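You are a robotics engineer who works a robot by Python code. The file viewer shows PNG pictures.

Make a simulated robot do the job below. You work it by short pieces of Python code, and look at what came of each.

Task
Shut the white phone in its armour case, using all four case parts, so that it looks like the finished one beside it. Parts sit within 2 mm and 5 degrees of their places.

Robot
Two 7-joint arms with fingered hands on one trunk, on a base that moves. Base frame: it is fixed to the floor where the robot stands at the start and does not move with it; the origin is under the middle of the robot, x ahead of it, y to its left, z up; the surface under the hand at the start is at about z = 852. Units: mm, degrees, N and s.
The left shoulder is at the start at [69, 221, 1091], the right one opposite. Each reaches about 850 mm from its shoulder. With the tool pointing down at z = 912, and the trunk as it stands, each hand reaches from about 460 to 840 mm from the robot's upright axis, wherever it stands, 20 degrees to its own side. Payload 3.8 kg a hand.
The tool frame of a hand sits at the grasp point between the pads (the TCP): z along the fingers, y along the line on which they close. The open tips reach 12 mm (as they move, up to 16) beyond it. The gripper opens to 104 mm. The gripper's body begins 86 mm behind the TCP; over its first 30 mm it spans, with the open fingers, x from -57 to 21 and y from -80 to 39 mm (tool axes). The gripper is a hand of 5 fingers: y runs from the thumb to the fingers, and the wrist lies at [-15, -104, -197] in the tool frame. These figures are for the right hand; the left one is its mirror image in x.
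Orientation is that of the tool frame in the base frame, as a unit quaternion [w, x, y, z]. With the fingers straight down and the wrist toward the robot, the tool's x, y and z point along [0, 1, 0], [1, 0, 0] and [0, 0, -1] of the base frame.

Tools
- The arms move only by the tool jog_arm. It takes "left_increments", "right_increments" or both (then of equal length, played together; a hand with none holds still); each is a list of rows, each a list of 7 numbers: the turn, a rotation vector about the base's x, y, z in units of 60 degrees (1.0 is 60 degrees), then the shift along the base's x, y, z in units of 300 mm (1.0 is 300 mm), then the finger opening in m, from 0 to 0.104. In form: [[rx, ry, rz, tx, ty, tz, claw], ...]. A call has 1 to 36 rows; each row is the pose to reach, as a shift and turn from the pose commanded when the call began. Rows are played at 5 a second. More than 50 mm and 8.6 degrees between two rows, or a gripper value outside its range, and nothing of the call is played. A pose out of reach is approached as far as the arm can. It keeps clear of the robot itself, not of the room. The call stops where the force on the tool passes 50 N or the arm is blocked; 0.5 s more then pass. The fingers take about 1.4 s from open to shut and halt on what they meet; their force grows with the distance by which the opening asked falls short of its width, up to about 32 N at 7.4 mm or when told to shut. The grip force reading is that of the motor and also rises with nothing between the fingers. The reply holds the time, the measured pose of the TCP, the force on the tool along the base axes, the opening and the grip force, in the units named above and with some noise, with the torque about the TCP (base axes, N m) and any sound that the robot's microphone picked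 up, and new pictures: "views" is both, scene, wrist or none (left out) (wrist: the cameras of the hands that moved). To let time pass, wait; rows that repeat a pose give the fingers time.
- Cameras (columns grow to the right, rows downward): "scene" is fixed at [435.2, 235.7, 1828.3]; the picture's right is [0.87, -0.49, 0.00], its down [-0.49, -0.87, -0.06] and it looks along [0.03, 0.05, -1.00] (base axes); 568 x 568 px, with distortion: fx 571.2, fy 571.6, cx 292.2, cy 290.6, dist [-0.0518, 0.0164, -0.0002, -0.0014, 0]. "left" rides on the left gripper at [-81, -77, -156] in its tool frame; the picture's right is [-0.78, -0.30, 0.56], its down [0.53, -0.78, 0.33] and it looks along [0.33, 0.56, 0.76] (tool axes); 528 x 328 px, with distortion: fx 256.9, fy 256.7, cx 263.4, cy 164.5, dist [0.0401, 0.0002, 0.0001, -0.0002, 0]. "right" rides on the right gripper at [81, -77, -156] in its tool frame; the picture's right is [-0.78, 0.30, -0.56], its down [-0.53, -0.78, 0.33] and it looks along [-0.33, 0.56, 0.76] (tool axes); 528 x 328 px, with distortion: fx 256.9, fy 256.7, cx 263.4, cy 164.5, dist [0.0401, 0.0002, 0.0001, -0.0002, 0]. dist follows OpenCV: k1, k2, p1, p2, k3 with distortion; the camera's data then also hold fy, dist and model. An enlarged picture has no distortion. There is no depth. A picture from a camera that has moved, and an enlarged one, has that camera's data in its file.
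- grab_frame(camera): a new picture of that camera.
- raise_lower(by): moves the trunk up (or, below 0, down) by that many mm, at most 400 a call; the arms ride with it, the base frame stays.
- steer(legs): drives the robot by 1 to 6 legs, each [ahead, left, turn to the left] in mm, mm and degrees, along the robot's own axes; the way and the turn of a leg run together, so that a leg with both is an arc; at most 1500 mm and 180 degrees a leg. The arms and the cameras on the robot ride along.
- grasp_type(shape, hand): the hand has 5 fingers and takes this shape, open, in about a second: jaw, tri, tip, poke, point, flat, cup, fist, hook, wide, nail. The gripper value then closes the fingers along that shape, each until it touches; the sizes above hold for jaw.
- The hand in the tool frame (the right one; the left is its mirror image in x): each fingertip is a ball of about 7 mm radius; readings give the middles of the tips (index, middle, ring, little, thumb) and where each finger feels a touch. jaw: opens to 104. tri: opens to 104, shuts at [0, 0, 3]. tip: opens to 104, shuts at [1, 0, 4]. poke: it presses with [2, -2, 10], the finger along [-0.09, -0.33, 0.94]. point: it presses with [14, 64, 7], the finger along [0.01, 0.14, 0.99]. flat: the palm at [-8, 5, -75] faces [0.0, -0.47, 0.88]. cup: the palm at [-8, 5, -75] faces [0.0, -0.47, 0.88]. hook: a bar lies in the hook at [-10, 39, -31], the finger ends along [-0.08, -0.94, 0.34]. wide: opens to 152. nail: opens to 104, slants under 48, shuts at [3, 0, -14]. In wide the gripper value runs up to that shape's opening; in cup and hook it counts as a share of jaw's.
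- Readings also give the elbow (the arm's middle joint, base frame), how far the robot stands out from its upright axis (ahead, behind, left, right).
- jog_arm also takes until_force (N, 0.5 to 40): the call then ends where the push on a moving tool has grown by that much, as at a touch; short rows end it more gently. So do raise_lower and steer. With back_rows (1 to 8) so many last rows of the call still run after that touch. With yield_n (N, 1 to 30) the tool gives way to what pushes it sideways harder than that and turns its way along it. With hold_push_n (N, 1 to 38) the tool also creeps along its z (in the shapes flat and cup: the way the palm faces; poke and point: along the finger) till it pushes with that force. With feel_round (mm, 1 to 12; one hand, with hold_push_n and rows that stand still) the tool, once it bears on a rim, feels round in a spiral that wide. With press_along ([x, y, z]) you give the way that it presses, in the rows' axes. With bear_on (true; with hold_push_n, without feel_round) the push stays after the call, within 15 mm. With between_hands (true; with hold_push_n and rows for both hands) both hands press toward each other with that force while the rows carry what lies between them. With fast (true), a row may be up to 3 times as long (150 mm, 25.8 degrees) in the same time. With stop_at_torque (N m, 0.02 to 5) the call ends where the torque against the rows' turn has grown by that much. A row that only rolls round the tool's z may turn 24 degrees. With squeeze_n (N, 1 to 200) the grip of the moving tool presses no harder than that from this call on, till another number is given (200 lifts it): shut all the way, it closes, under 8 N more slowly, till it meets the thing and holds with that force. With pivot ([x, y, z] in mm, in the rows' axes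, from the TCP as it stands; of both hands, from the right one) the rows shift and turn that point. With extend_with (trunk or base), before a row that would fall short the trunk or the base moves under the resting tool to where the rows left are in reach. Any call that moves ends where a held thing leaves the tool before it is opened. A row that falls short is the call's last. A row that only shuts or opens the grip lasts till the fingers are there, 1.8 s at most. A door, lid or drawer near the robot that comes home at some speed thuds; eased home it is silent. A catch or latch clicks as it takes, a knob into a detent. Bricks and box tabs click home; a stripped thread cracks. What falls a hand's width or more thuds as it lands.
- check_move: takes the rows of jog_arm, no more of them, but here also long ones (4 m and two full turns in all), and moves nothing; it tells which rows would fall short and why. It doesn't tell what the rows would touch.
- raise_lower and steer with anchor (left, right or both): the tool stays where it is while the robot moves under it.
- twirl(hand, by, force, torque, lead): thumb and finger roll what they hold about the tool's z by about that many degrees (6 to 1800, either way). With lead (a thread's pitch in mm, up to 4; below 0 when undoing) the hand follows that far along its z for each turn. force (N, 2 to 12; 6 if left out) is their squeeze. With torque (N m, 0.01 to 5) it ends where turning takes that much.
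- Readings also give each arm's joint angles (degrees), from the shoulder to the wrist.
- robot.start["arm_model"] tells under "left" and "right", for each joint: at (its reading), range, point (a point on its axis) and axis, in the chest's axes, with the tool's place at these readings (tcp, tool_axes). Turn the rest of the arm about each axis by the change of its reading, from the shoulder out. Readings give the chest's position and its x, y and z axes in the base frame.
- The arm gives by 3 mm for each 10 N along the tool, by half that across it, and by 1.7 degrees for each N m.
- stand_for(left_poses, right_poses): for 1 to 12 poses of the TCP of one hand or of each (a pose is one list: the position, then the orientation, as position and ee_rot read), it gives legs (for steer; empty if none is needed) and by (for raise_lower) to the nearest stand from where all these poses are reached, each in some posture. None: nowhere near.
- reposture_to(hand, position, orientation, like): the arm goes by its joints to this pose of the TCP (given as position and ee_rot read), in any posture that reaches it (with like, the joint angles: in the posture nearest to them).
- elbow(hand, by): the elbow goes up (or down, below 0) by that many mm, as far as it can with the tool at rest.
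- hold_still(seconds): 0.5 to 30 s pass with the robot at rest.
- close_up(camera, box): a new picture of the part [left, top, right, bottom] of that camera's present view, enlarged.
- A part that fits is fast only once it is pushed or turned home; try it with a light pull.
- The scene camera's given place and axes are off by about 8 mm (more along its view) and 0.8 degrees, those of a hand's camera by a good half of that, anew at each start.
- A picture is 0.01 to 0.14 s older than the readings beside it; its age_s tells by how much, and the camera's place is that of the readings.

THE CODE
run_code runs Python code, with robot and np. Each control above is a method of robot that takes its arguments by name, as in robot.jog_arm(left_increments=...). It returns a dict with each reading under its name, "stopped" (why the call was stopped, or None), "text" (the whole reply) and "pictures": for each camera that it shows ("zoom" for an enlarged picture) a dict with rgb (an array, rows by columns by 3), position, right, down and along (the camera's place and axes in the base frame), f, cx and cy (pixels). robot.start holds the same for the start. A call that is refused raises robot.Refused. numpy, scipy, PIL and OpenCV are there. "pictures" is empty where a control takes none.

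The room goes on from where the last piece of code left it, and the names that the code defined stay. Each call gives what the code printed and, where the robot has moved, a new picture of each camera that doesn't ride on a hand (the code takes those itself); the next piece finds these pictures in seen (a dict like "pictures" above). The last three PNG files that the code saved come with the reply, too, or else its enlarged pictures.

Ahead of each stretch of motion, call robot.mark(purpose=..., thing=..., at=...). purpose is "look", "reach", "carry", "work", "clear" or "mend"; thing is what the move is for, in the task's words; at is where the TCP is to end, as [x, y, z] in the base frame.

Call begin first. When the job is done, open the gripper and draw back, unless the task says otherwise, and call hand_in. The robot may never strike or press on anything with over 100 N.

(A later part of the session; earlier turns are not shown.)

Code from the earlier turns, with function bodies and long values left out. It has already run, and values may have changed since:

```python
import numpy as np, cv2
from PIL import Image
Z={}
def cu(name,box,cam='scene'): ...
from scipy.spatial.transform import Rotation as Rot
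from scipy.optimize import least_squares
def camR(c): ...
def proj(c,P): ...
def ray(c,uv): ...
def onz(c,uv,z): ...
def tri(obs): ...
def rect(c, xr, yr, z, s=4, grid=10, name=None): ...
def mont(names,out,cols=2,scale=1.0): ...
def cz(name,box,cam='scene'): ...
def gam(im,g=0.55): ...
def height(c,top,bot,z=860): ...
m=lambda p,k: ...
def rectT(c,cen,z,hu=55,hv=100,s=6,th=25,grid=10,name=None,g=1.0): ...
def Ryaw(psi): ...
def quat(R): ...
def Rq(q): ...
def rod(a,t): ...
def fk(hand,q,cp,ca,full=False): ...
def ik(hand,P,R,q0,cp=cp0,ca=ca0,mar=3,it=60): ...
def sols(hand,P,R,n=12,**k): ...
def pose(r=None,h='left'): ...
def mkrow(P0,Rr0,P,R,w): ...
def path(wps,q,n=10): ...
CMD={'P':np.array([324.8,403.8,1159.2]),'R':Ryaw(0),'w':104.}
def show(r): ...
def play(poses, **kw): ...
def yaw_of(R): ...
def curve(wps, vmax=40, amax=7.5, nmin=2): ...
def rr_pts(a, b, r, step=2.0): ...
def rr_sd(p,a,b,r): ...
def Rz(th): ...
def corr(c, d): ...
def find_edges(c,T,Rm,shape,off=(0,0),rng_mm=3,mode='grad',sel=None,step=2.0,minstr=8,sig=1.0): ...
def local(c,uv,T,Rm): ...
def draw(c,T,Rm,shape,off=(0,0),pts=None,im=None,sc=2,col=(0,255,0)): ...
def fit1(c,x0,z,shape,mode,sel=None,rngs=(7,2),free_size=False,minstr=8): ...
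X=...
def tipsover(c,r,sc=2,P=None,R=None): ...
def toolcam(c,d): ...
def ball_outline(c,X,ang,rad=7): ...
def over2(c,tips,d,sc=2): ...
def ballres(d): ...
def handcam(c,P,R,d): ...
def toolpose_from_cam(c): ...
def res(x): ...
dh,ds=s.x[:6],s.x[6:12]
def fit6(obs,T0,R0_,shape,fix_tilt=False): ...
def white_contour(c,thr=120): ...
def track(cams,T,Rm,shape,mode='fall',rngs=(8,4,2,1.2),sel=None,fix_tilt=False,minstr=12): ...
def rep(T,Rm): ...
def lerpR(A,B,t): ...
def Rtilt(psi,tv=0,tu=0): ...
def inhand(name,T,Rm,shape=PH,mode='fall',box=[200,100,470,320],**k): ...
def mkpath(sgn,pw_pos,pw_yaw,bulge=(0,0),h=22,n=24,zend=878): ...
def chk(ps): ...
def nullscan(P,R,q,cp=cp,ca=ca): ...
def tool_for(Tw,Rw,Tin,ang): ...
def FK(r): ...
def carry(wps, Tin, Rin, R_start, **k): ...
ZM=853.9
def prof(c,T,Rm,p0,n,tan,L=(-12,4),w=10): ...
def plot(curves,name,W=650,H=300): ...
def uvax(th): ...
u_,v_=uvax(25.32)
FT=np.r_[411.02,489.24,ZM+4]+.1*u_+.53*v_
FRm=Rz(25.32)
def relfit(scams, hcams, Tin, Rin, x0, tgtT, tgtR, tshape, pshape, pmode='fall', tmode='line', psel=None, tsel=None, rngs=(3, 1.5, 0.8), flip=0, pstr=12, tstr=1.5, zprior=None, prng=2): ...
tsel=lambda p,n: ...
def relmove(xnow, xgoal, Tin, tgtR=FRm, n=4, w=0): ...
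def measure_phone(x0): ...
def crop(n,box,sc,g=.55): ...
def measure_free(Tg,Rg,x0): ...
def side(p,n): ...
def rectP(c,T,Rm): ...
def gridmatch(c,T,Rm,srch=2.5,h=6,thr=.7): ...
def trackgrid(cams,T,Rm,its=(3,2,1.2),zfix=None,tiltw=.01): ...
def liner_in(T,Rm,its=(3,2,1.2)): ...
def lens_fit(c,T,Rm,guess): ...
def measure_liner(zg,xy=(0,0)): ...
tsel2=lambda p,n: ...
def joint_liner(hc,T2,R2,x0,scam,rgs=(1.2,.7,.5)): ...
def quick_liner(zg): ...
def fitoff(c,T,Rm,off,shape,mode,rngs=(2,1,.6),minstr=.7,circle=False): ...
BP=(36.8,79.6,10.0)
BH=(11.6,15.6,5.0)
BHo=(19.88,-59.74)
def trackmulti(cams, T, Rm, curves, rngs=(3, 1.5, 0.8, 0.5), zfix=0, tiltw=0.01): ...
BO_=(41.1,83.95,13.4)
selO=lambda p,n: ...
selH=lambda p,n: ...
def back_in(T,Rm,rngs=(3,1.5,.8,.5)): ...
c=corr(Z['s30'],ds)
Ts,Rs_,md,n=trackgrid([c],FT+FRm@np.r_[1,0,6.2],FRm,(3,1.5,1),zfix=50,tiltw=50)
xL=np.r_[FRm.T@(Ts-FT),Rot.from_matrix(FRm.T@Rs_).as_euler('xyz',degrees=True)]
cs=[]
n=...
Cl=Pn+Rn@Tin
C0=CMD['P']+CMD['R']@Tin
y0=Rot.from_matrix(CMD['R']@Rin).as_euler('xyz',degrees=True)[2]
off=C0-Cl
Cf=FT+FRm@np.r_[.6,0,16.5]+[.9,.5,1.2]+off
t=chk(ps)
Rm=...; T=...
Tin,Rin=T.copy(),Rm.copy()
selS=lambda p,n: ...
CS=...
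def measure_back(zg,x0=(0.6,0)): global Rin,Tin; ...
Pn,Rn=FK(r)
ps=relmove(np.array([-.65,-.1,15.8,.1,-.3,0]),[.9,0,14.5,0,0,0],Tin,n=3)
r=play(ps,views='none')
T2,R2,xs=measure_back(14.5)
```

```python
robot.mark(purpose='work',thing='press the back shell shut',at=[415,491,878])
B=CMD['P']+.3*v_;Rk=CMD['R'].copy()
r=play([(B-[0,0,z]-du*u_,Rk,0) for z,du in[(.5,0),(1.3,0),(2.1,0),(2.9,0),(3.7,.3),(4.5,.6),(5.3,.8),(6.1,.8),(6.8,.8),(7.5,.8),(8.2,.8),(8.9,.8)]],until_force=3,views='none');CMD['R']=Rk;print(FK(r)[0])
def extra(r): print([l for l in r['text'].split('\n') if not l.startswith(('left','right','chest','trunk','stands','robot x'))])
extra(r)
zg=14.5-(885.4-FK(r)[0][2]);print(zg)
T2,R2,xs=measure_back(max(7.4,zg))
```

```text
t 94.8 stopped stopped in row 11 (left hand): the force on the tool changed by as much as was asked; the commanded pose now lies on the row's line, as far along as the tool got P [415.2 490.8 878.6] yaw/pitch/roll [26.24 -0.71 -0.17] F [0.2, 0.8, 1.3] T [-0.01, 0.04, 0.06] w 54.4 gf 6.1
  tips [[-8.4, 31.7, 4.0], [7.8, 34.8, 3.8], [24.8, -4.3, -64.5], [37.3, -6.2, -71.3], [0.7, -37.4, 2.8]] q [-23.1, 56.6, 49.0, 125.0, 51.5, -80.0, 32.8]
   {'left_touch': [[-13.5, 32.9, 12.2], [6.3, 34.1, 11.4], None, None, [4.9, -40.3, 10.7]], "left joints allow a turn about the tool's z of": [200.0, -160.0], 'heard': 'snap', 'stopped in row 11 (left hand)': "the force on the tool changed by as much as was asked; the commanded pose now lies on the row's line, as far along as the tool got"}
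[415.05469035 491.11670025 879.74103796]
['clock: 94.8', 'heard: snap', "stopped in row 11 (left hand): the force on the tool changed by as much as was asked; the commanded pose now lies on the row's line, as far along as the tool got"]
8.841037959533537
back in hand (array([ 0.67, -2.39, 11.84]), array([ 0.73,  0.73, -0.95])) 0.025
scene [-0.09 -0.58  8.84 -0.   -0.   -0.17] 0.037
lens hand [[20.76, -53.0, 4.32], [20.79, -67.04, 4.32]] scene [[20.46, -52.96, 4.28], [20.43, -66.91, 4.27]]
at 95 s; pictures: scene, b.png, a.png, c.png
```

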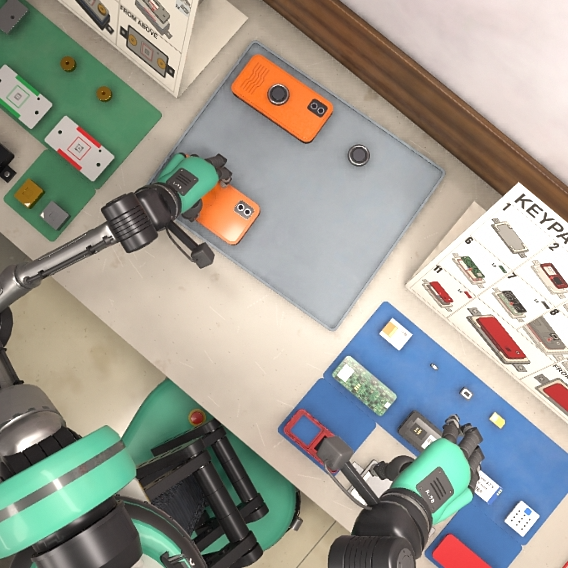

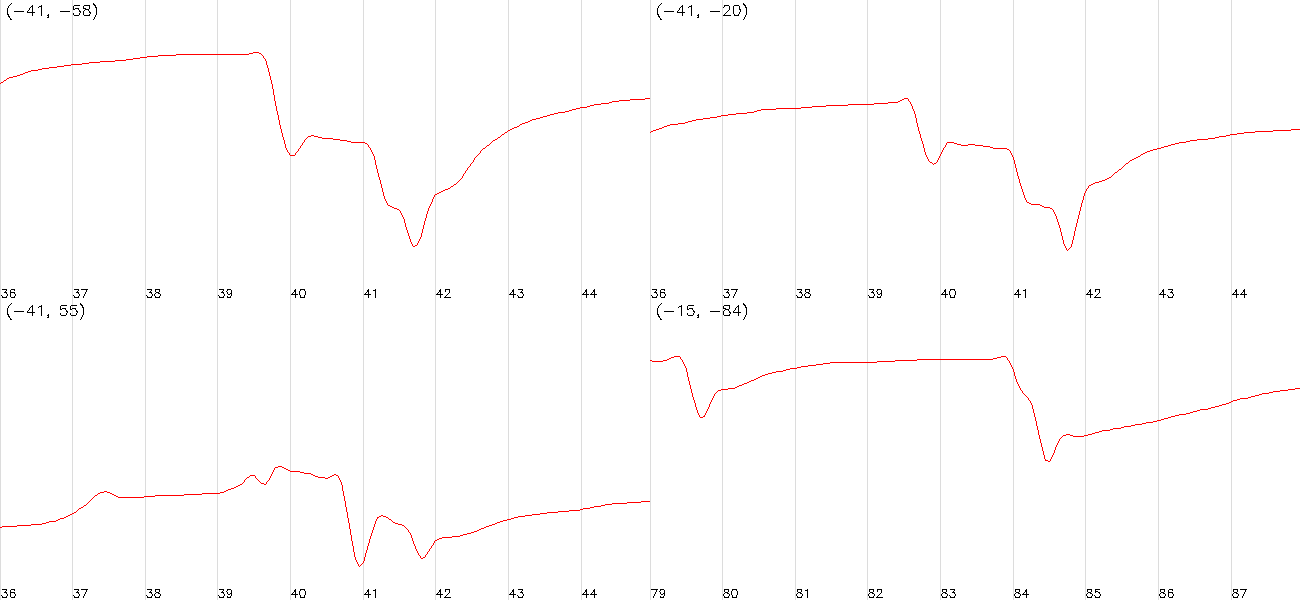

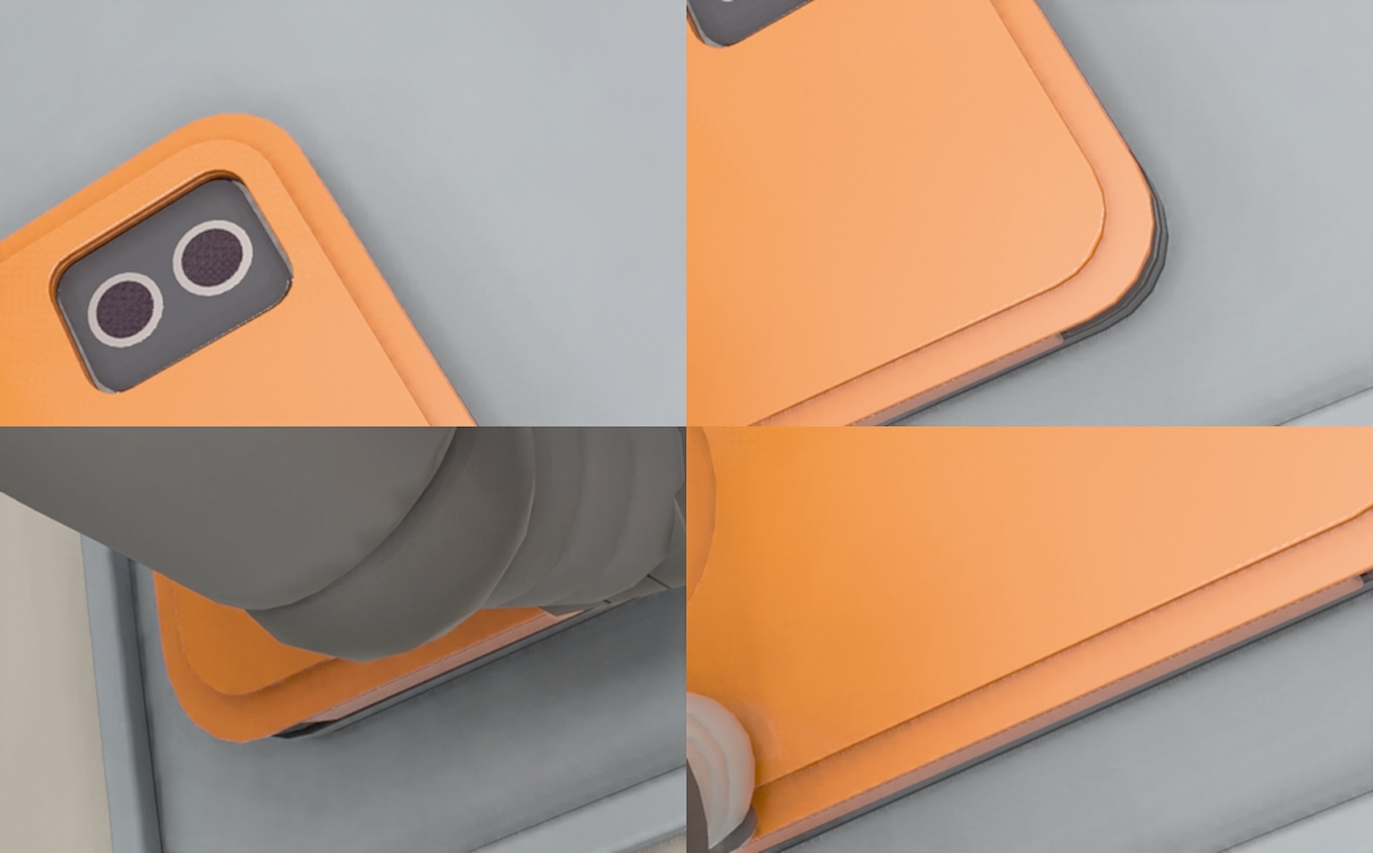

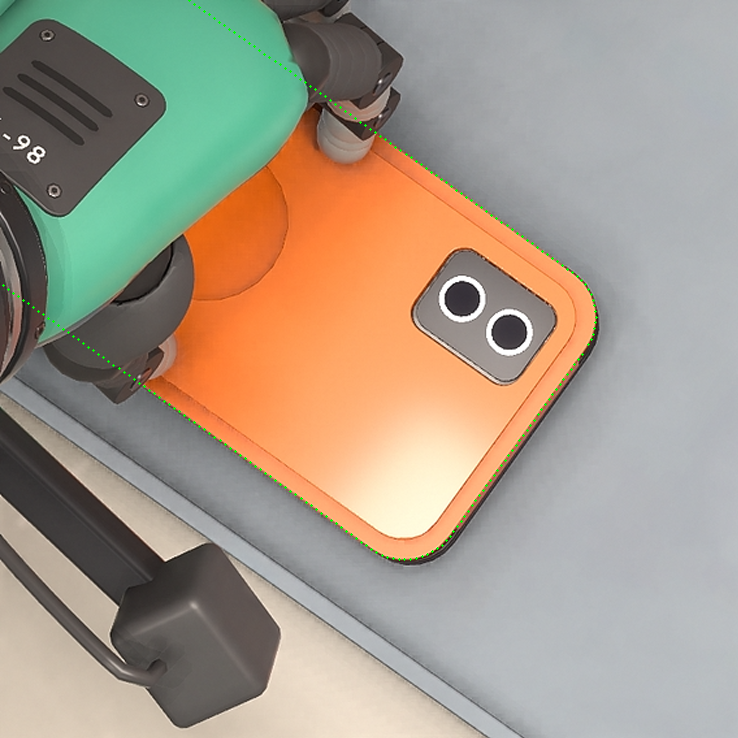

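```python
Tin,Rin=T2.copy(),R2.copy()
B=CMD['P'].copy()
r=play([(B,Rk,0)]*8,hold_push_n=18,views='none');CMD['R']=Rk;print(FK(r)[0]);extra(r)
T2,R2,xs=measure_back(7.4,(0,0))
```

```text
t 96.7 stopped None P [415.7 490.7 878.2] yaw/pitch/roll [26.24 -0.86 -0.13] F [-0.6, 1.1, 20.4] T [-0.23, 0.48, 0.05] w 54.4 gf 5.5
  tips [[-8.4, 31.7, 4.0], [8.6, 34.2, 4.4], [24.8, -4.3, -64.5], [37.3, -6.2, -71.3], [1.0, -38.6, 3.8]] q [-23.0, 56.7, 48.6, 124.7, 51.2, -79.6, 32.9]
   {'left_mean force': [-0.58, 1.3, 14.85], 'left_touch': [[-12.2, 33.1, 10.6], [9.1, 34.4, 11.0], None, None, [0.7, -40.7, 10.6]], "left joints allow a turn about the tool's z of": [200.0, -160.0]}
[415.94680384 490.28335787 879.72873419]
['clock: 96.7']
back in hand (array([ 0.92, -2.78, 11.48]), array([ 0.7 ,  0.82, -1.05])) 0.028
scene [ 0.06 -0.41  7.4  -0.   -0.   -0.18] 0.039
lens hand [[20.1, -53.11, 4.28], [20.12, -67.05, 4.29]] scene [[20.39, -53.03, 4.27], [20.38, -66.99, 4.27]]
at 97 s; pictures: scene, b.png, a.png, c.png
```

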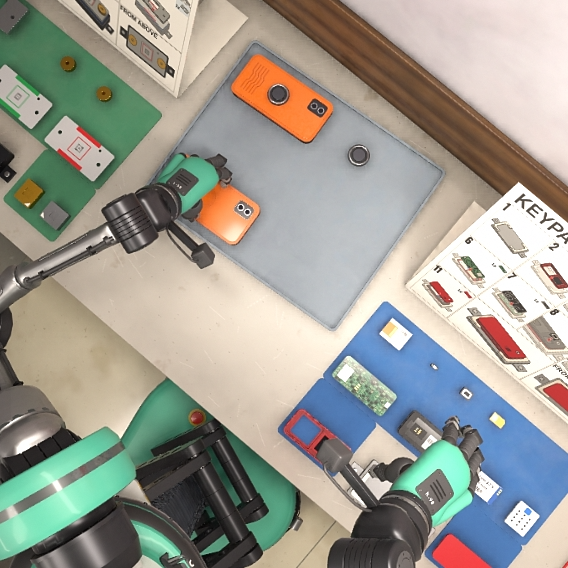

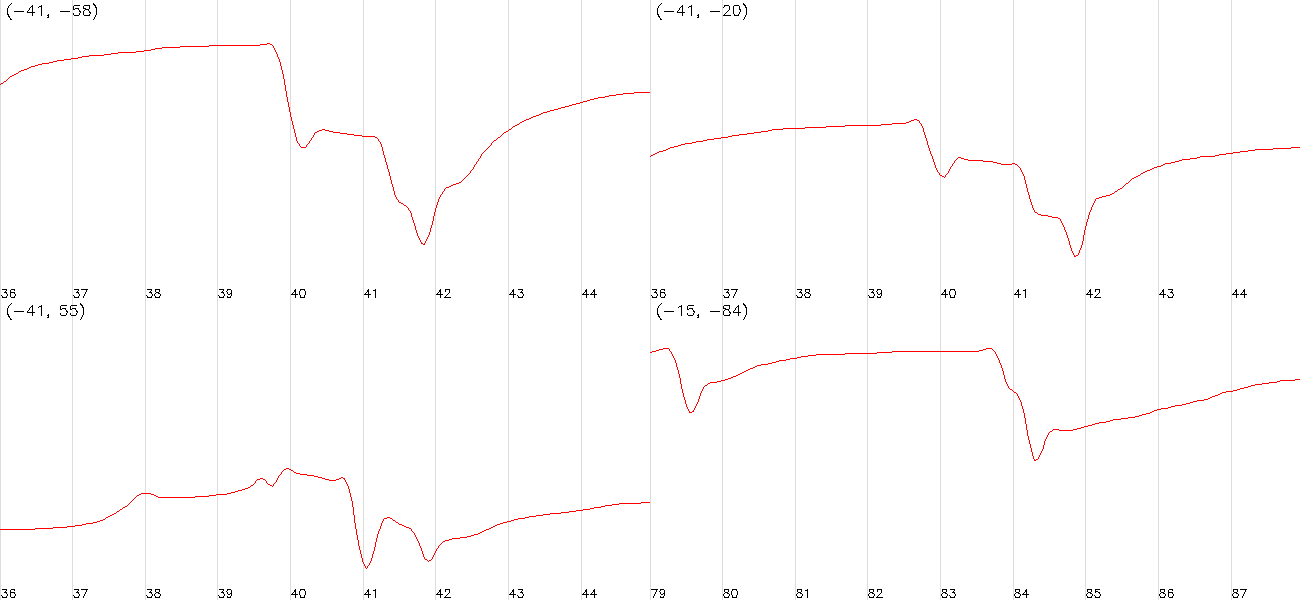

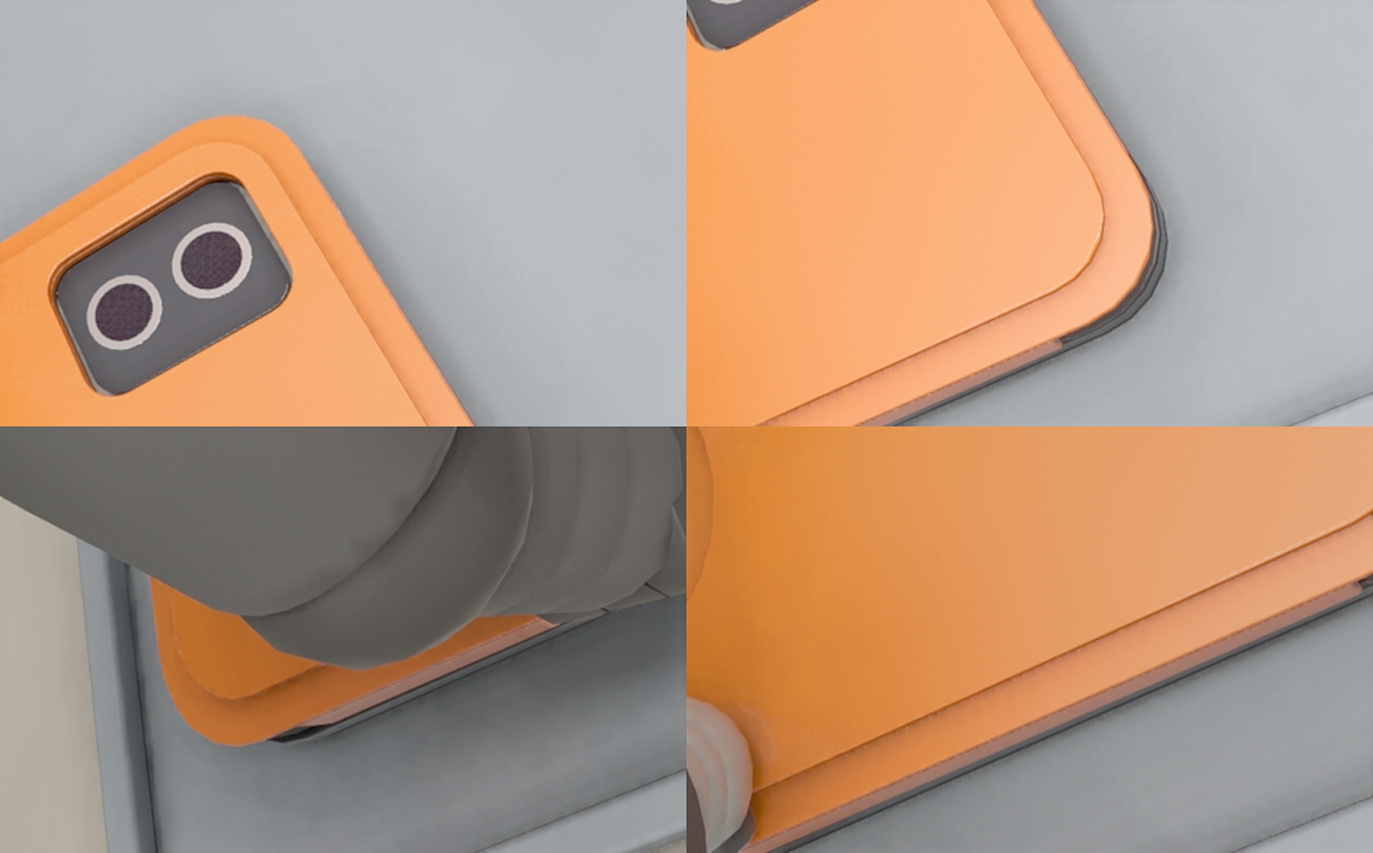

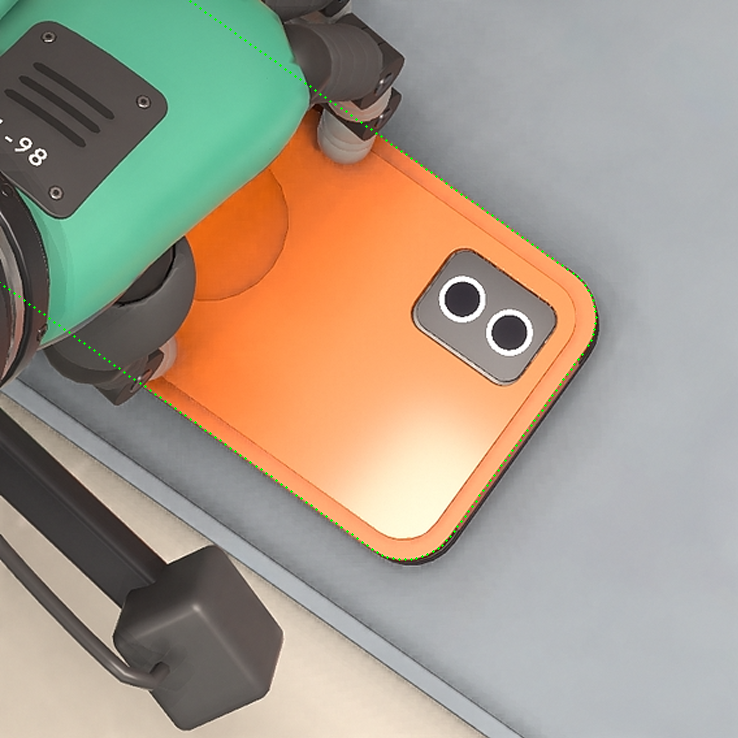

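```python
cz('r1',[335,131,383,179]);cz('r2',[255,70,303,118])
Image.fromarray(gam(np.hstack([Z['r1']['rgb'],Z['r2']['rgb']]),.7)).save('a.png')
Image.fromarray(gam(np.vstack([cv2.resize(Z['f1']['rgb'][90:328,130:420],None,fx=3,fy=3,interpolation=cv2.INTER_CUBIC),cv2.resize(Z['Lring']['rgb'][70:270,150:343],None,fx=4.51,fy=4.51,interpolation=cv2.INTER_CUBIC)[:,:870]]),.55)).save('b.png')
c=corr(Z['r1'],ds);print(onz(c,np.array([284.,284]),ZM+3),(c['position']-onz(c,np.array([284.,284]),ZM+3))@FRm)
```

```text
[673.16371134 432.61649582 856.9       ] [-298.29552057  -75.53768377  961.07120097]
at 97 s; pictures: a.png, b.png
```

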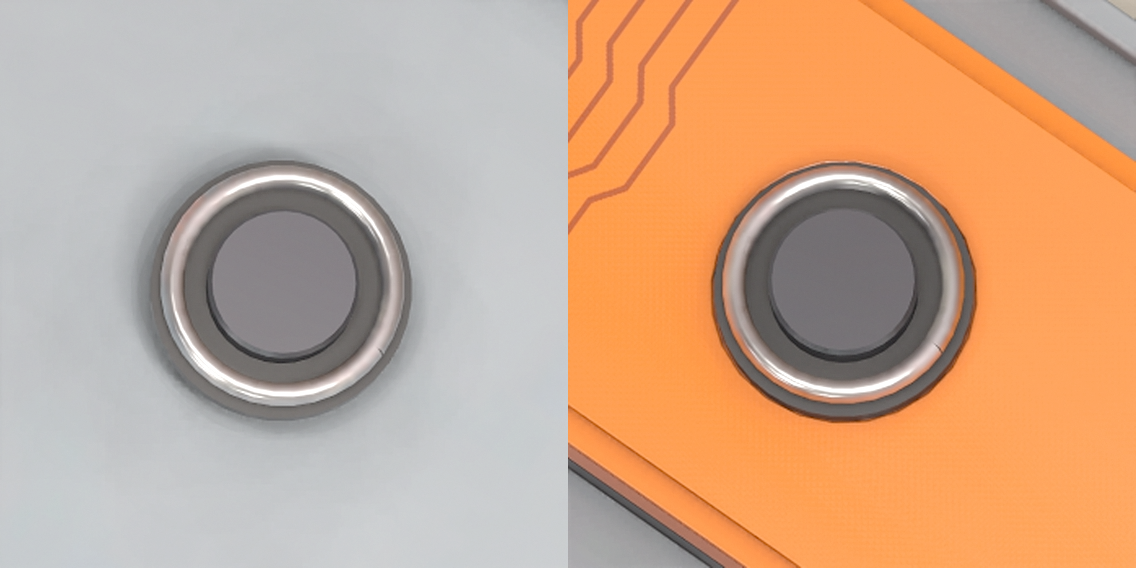

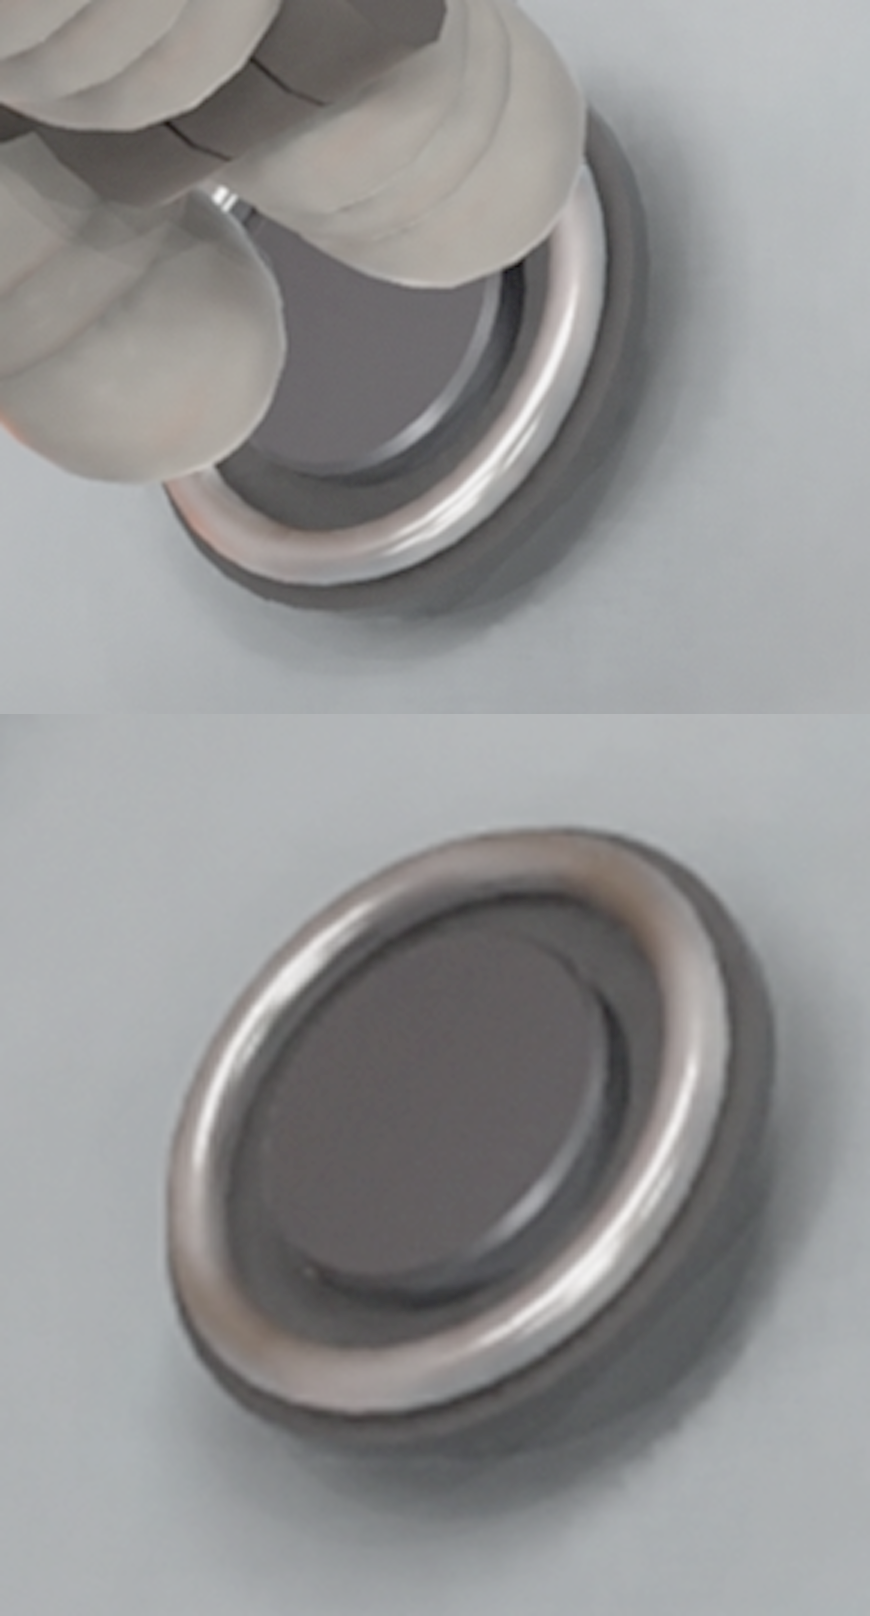

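```python
robot.mark(purpose='clear',thing='orange back shell',at=[420,489,900])
Pn=FK(r)[0];CMD['P']=Pn-[0,0,11.5];B=CMD['P'].copy();Rk=CMD['R'].copy()
r=play([(B+[0,0,5],Rk,0),(B+[0,0,9.5],Rk,0),(B+[0,0,10],Rk,64),(B+[0,0,17],Rk,64),(B+[3,-1,28],Rk,64),(B+[7,-2,34],Rk,64)],views='none');print(FK(r)[0]);extra(r)
CMD['P']=FK(r)[0].copy()
RG=np.array([673.3,432.8])
robot.mark(purpose='reach',thing='ring holder',at=[673,433,860])
r=robot.grasp_type(shape='nail',hand='left');show(r)
P0_=CMD['P'].copy();Pe=np.r_[RG+[1.5,0],884]
wp=[(P0_,26.1,46),(np.r_[(P0_*.5+Pe*.5)[:2],908],25.7,46),(Pe,25.4,46)]
ps=[(P,Rtilt(yaw_of(R),0),46) for i,(P,R,w) in enumerate(curve(wp,vmax=32))]
t=chk(ps);print(len(ps),t)
if t.startswith('every'):
    r=play(ps,views='wrist');print(FK(r)[0]);Z['L40']=r['pictures']['left']
    cz('g1',[215,150,345,270],'left');cz('g2',[240,175,328,230],'left');cz('g3',[240,215,328,270],'left')
    mont(['L40','g1','g2','g3'],'a.png',2,1.3)
```

```text
t 99.3 stopped None P [420.6 488.4 903.6] yaw/pitch/roll [26.15 -0.77 -0.07] F [-0.4, 0.5, -0.2] T [-0.01, 0.01, -0.03] w 62.9 gf 0.1
  tips [[-9.4, 39.0, 3.9], [8.9, 38.6, 4.6], [24.9, -7.3, -55.9], [36.9, -7.4, -61.9], [0.7, -40.4, 2.5]] q [-20.7, 59.4, 49.9, 124.5, 53.7, -83.0, 33.6]
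   {"left joints allow a turn about the tool's z of": [200.0, -160.0]}
[420.16131371 488.8687371  903.34721353]
['clock: 99.3']
t 100.2 stopped None P [420.6 488.4 903.4] yaw/pitch/roll [26.15 -0.77 -0.07] F [0.1, 0.4, -0.1] T [0.01, -0.03, -0.02] w 90.8 gf 0.1
  tips [[0.7, 57.3, 1.9], [9.4, -4.0, -42.7], [24.9, -7.3, -55.9], [36.9, -7.4, -61.9], [-0.6, -58.7, 2.0]] q [-20.7, 59.4, 49.9, 124.5, 53.7, -82.9, 33.6]
11 every row is in reach
t 103.0 stopped None P [677.9 432.5 881.9] yaw/pitch/roll [25.73  0.   -0.  ] F [-0.4, -0.5, -0.6] T [-0.02, -0.01, 0.01] w 45.9 gf 0.0
  tips [[-0.4, 30.2, -14.4], [9.0, -4.2, -47.5], [25.2, -7.1, -54.6], [35.3, -8.2, -61.6], [-0.9, -31.5, -14.7]] q [-46.5, 132.1, 36.7, 72.1, 89.5, -43.3, 52.4]
   {"left joints allow a turn about the tool's z of": [60.0, -50.0]}
[678.11874226 433.26009343 882.32831688]
at 103 s; pictures: scene, a.png
```

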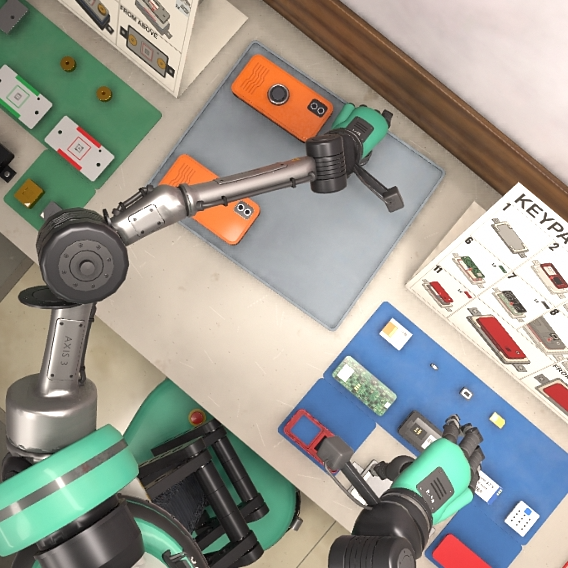

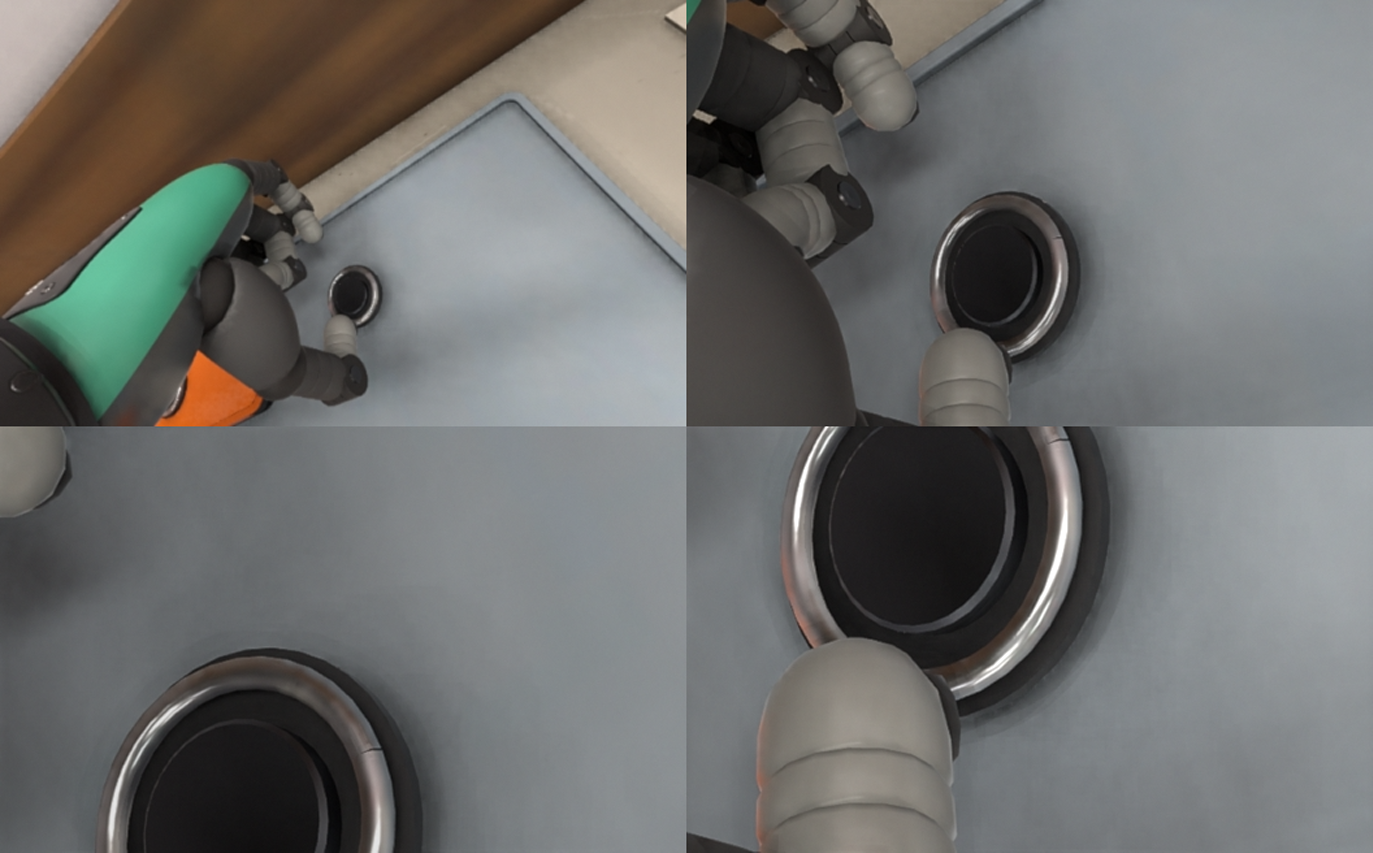

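```python
CMD['P']=FK(r)[0].copy();CMD['R']=Ryaw(25.7);r40=r
c=corr(Z['r1'],ds);T0=np.r_[RG,ZM]
cs=[]
for n,tan in[((1,0),(0,1)),((-1,0),(0,1)),((0,1),(1,0)),((0,-1),(1,0))]:
    ts,g=prof(c,T0,FRm,(0,0),n,tan,L=(6,23),w=1);cs.append((str(n),[(ts,g)]))
plot(cs,'b.png')
Pn,Rn=FK(r);Tt=Rn.T@(np.r_[RG,855.1]-Pn);Rt=Rn.T@FRm;print(Tt)
cz('g4',[250,198,330,256],'left');h=toolcam(Z['g4'],dh)
Image.fromarray(np.hstack([rectT(c,RG,ZM,hu=26,hv=26,s=13,th=25.32,grid=5,g=.55)])).save('a.png')
im=None
for R_,z,col in[(18.7,0,(0,255,0)),(18.7,3,(255,255,0)),(10.3,6.5,(255,0,0))]: im=draw(dict(h,rgb=gam(h['rgb'],.5)),Tt+Rt@[0,0,z],Rt,(R_,R_,R_),im=im,col=col)
Image.fromarray(im).save('c.png')
```

```text
[ 1.70083031 -4.59703864 27.21634026]
at 103 s; pictures: b.png, a.png, c.png
```

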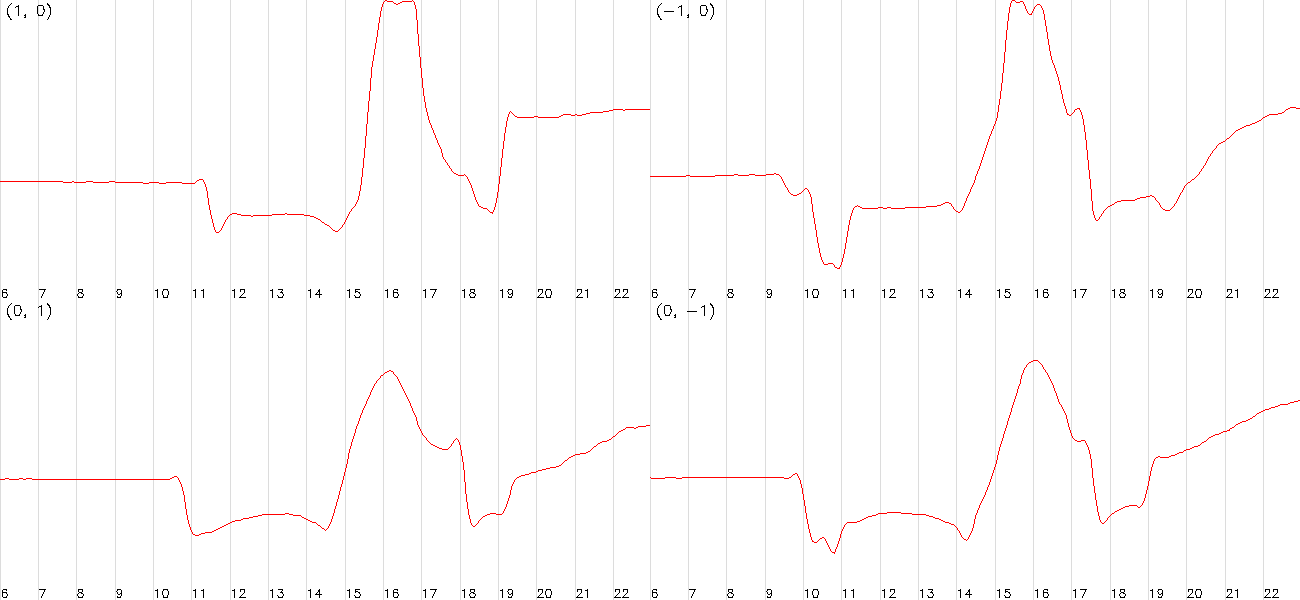

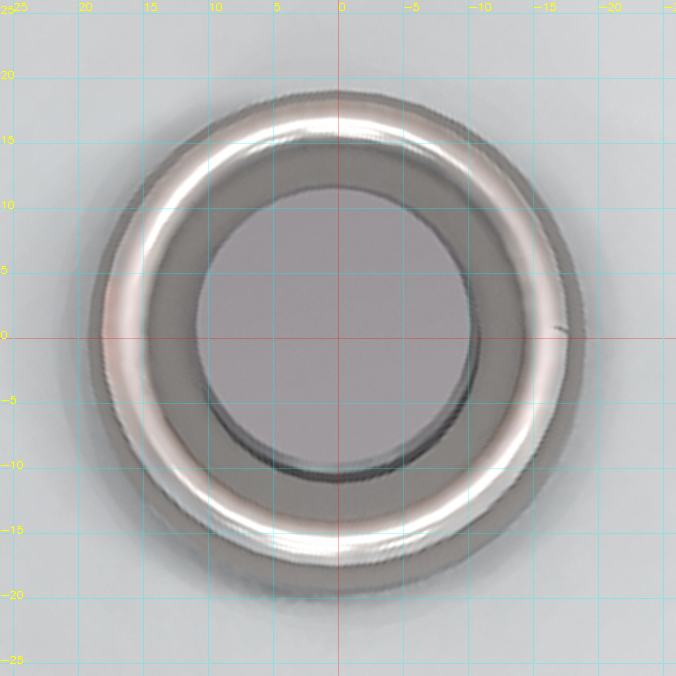

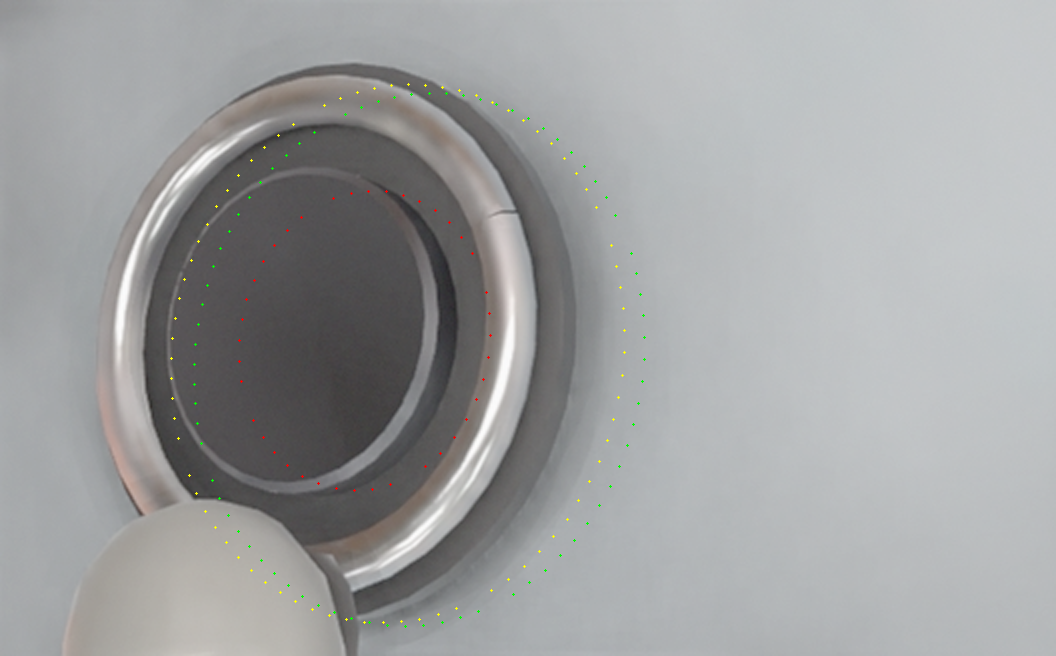

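```python
def circ(R): return (R,R,R)
toC=np.array([-1,-1.05])/1.45
CR=[(circ(19.1),np.zeros(2),0,'rise',lambda p,n:(n@toC>.25),5),
    (circ(19.1),np.zeros(2),1.9,'rise',lambda p,n:(n@toC<-.05)&(n@toC>-.5)&(n[:,1]<0),5),
    (circ(18.0),np.zeros(2),3.6,'rise',lambda p,n:(n@toC<-.75),4)]
def ring_fit(h,T,Rm,rngs=(2,1.2,.7),zfix=0,tiltw=50,CR_=None):
    T,Rm2,md,obs=trackmulti([h],T,Rm,CR_ or CR,rngs=rngs,tiltw=tiltw,zfix=zfix)
    im=None
    for R_,z,col in[(19.1,0,(0,255,0)),(19.1,1.9,(255,255,0)),(10.35,5.3,(255,0,0))]: im=draw(dict(h,rgb=gam(h['rgb'],.5)),T+Rm2@[0,0,z],Rm2,circ(R_),im=im,col=col)
    Image.fromarray(im).save('c.png');print('ring',T.round(2),round(md,3),[len(o[1]) for o in obs]);return T
hub=np.array([299.,327])/2-.25
d=ray(h,hub);T=h['position']+d*((27.2-5.3-h['position'][2])/d[2])+[0,0,5.3];print(T)
Tr=ring_fit(h,T,Rt)
```

```text
[ 6.69802978 -1.12830644 27.2       ]
ring [ 7.37  0.06 30.17] 0.093 [12, 3, 14]
at 103 s; pictures: c.png
```

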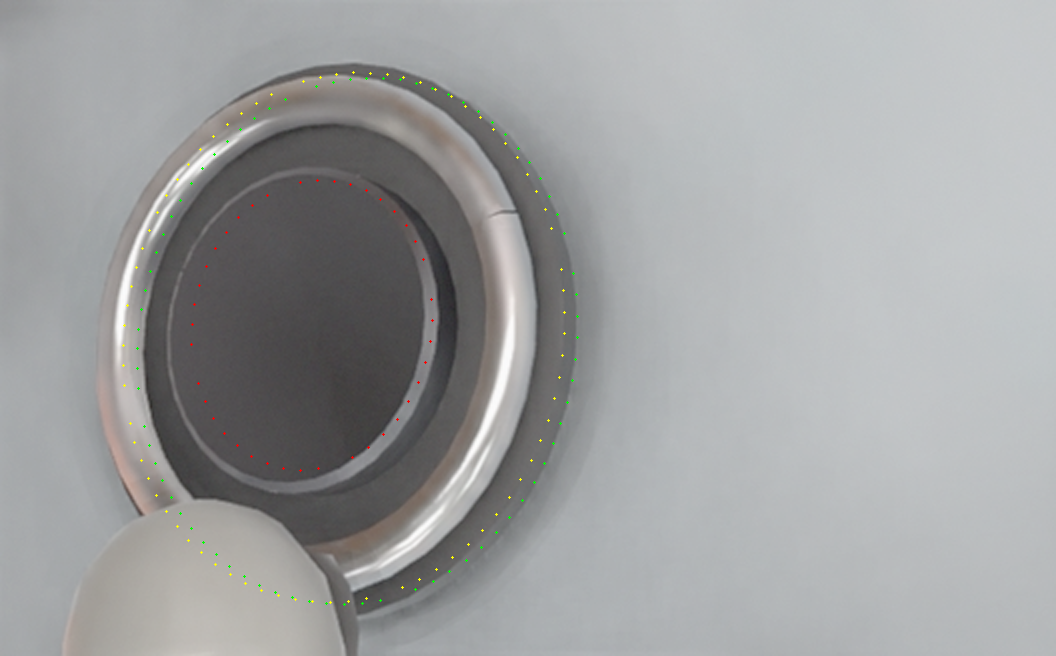

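```python
pts={(10.35,5.3):[(318,176),(390,215),(424,315),(395,410),(285,481),(200,440),(173,345),(215,225)],
     (19.1,0):[(577,320),(560,215),(553,455),(470,565),(365,616)],(19.1,1.9):[(350,63),(290,72),(420,78)]}
def f(y):
    return np.concatenate([np.linalg.norm(local(h,np.array(p)/2-.25,y+Rt@[0,0,z],Rt),axis=1)-R_ for (R_,z),p in pts.items()])
s=least_squares(f,T);print(s.x.round(2),s.fun.round(2))
CR=[(circ(19.1),np.zeros(2),0,'rise',lambda p,n:(n@toC>.4),3),
    (circ(19.1),np.zeros(2),1.9,'rise',lambda p,n:(n@toC<0)&(n@toC>-.45)&(n[:,1]<0),4),
    (circ(10.35),np.zeros(2),5.3,'rise',None,1.5)]
Tr=ring_fit(h,s.x,Rt,rngs=(.7,.5))
```

```text
[ 3.6  -3.57 20.73] [ 0.   -0.03 -0.02 -0.2   0.04  0.27 -0.1  -0.14  0.    0.17  0.17 -0.09
 -0.17  0.02  0.06 -0.1 ]
ring [ 3.4  -3.73 20.18] 0.041 [12, 3, 38]
at 103 s; pictures: c.png
```

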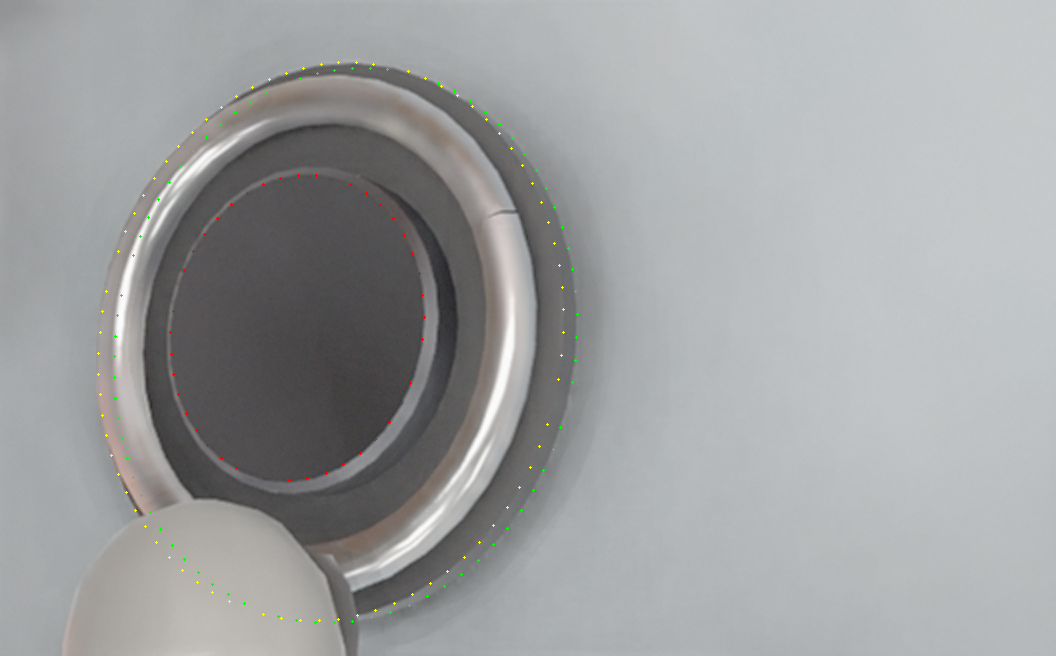

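```python
cz('g5',[205,155,275,199],'left');cz('g6',[228,232,298,276],'left')
tp=np.array(r40['left_fingertips'])[[0,4]]
ims=[]
for nm,t,sg in(('g5',tp[0],-1),('g6',tp[1],1)):
    im=over2(Z[nm],[t],dh);c=toolcam(Z[nm],dh)
    for din in(0,2,4,6):
        for dz in(5,7,9):
            uv=proj(c,t+np.array([0,sg*din,dz]));cv2.circle(im,tuple(np.round((uv+.5)*2-.5).astype(int)),3,(255,0,0) if din else (0,0,255),-1)
    ims.append(im)
Image.fromarray(np.vstack(ims)).save('a.png')
# earlier views of the ring
ims=[]
for nm in('Lring','f1'):
    c=corr(Z[nm],dh);hubuv=np.array([245.,156]) if nm=='Lring' else None
    if hubuv is not None:
        X,res=tri([(c,hubuv),(corr(Z['r1'],ds),proj(corr(Z['r1'],ds),np.r_[RG,ZM]+FRm@[1.0,.45,0]))]);print('hub top',X,X[2]-ZM,res)
    im=None
    for R_,z,col in[(19,-5.3,(0,255,0)),(10.3,0,(255,0,0)),(15,ZM-X[2],(255,255,0))]: im=draw(dict(c,rgb=gam(c['rgb'],.5)),X+[0,0,z],FRm,circ(R_),im=im,col=col)
    ims.append(im)
Image.fromarray(np.vstack(ims)).save('b.png')
```

```text
hub top [670.97012803 431.12520159 866.22796204] 12.327962035825067 [array([ 0.3, -0.2]), array([-0. , -0.1])]
at 103 s; pictures: a.png, b.png
```

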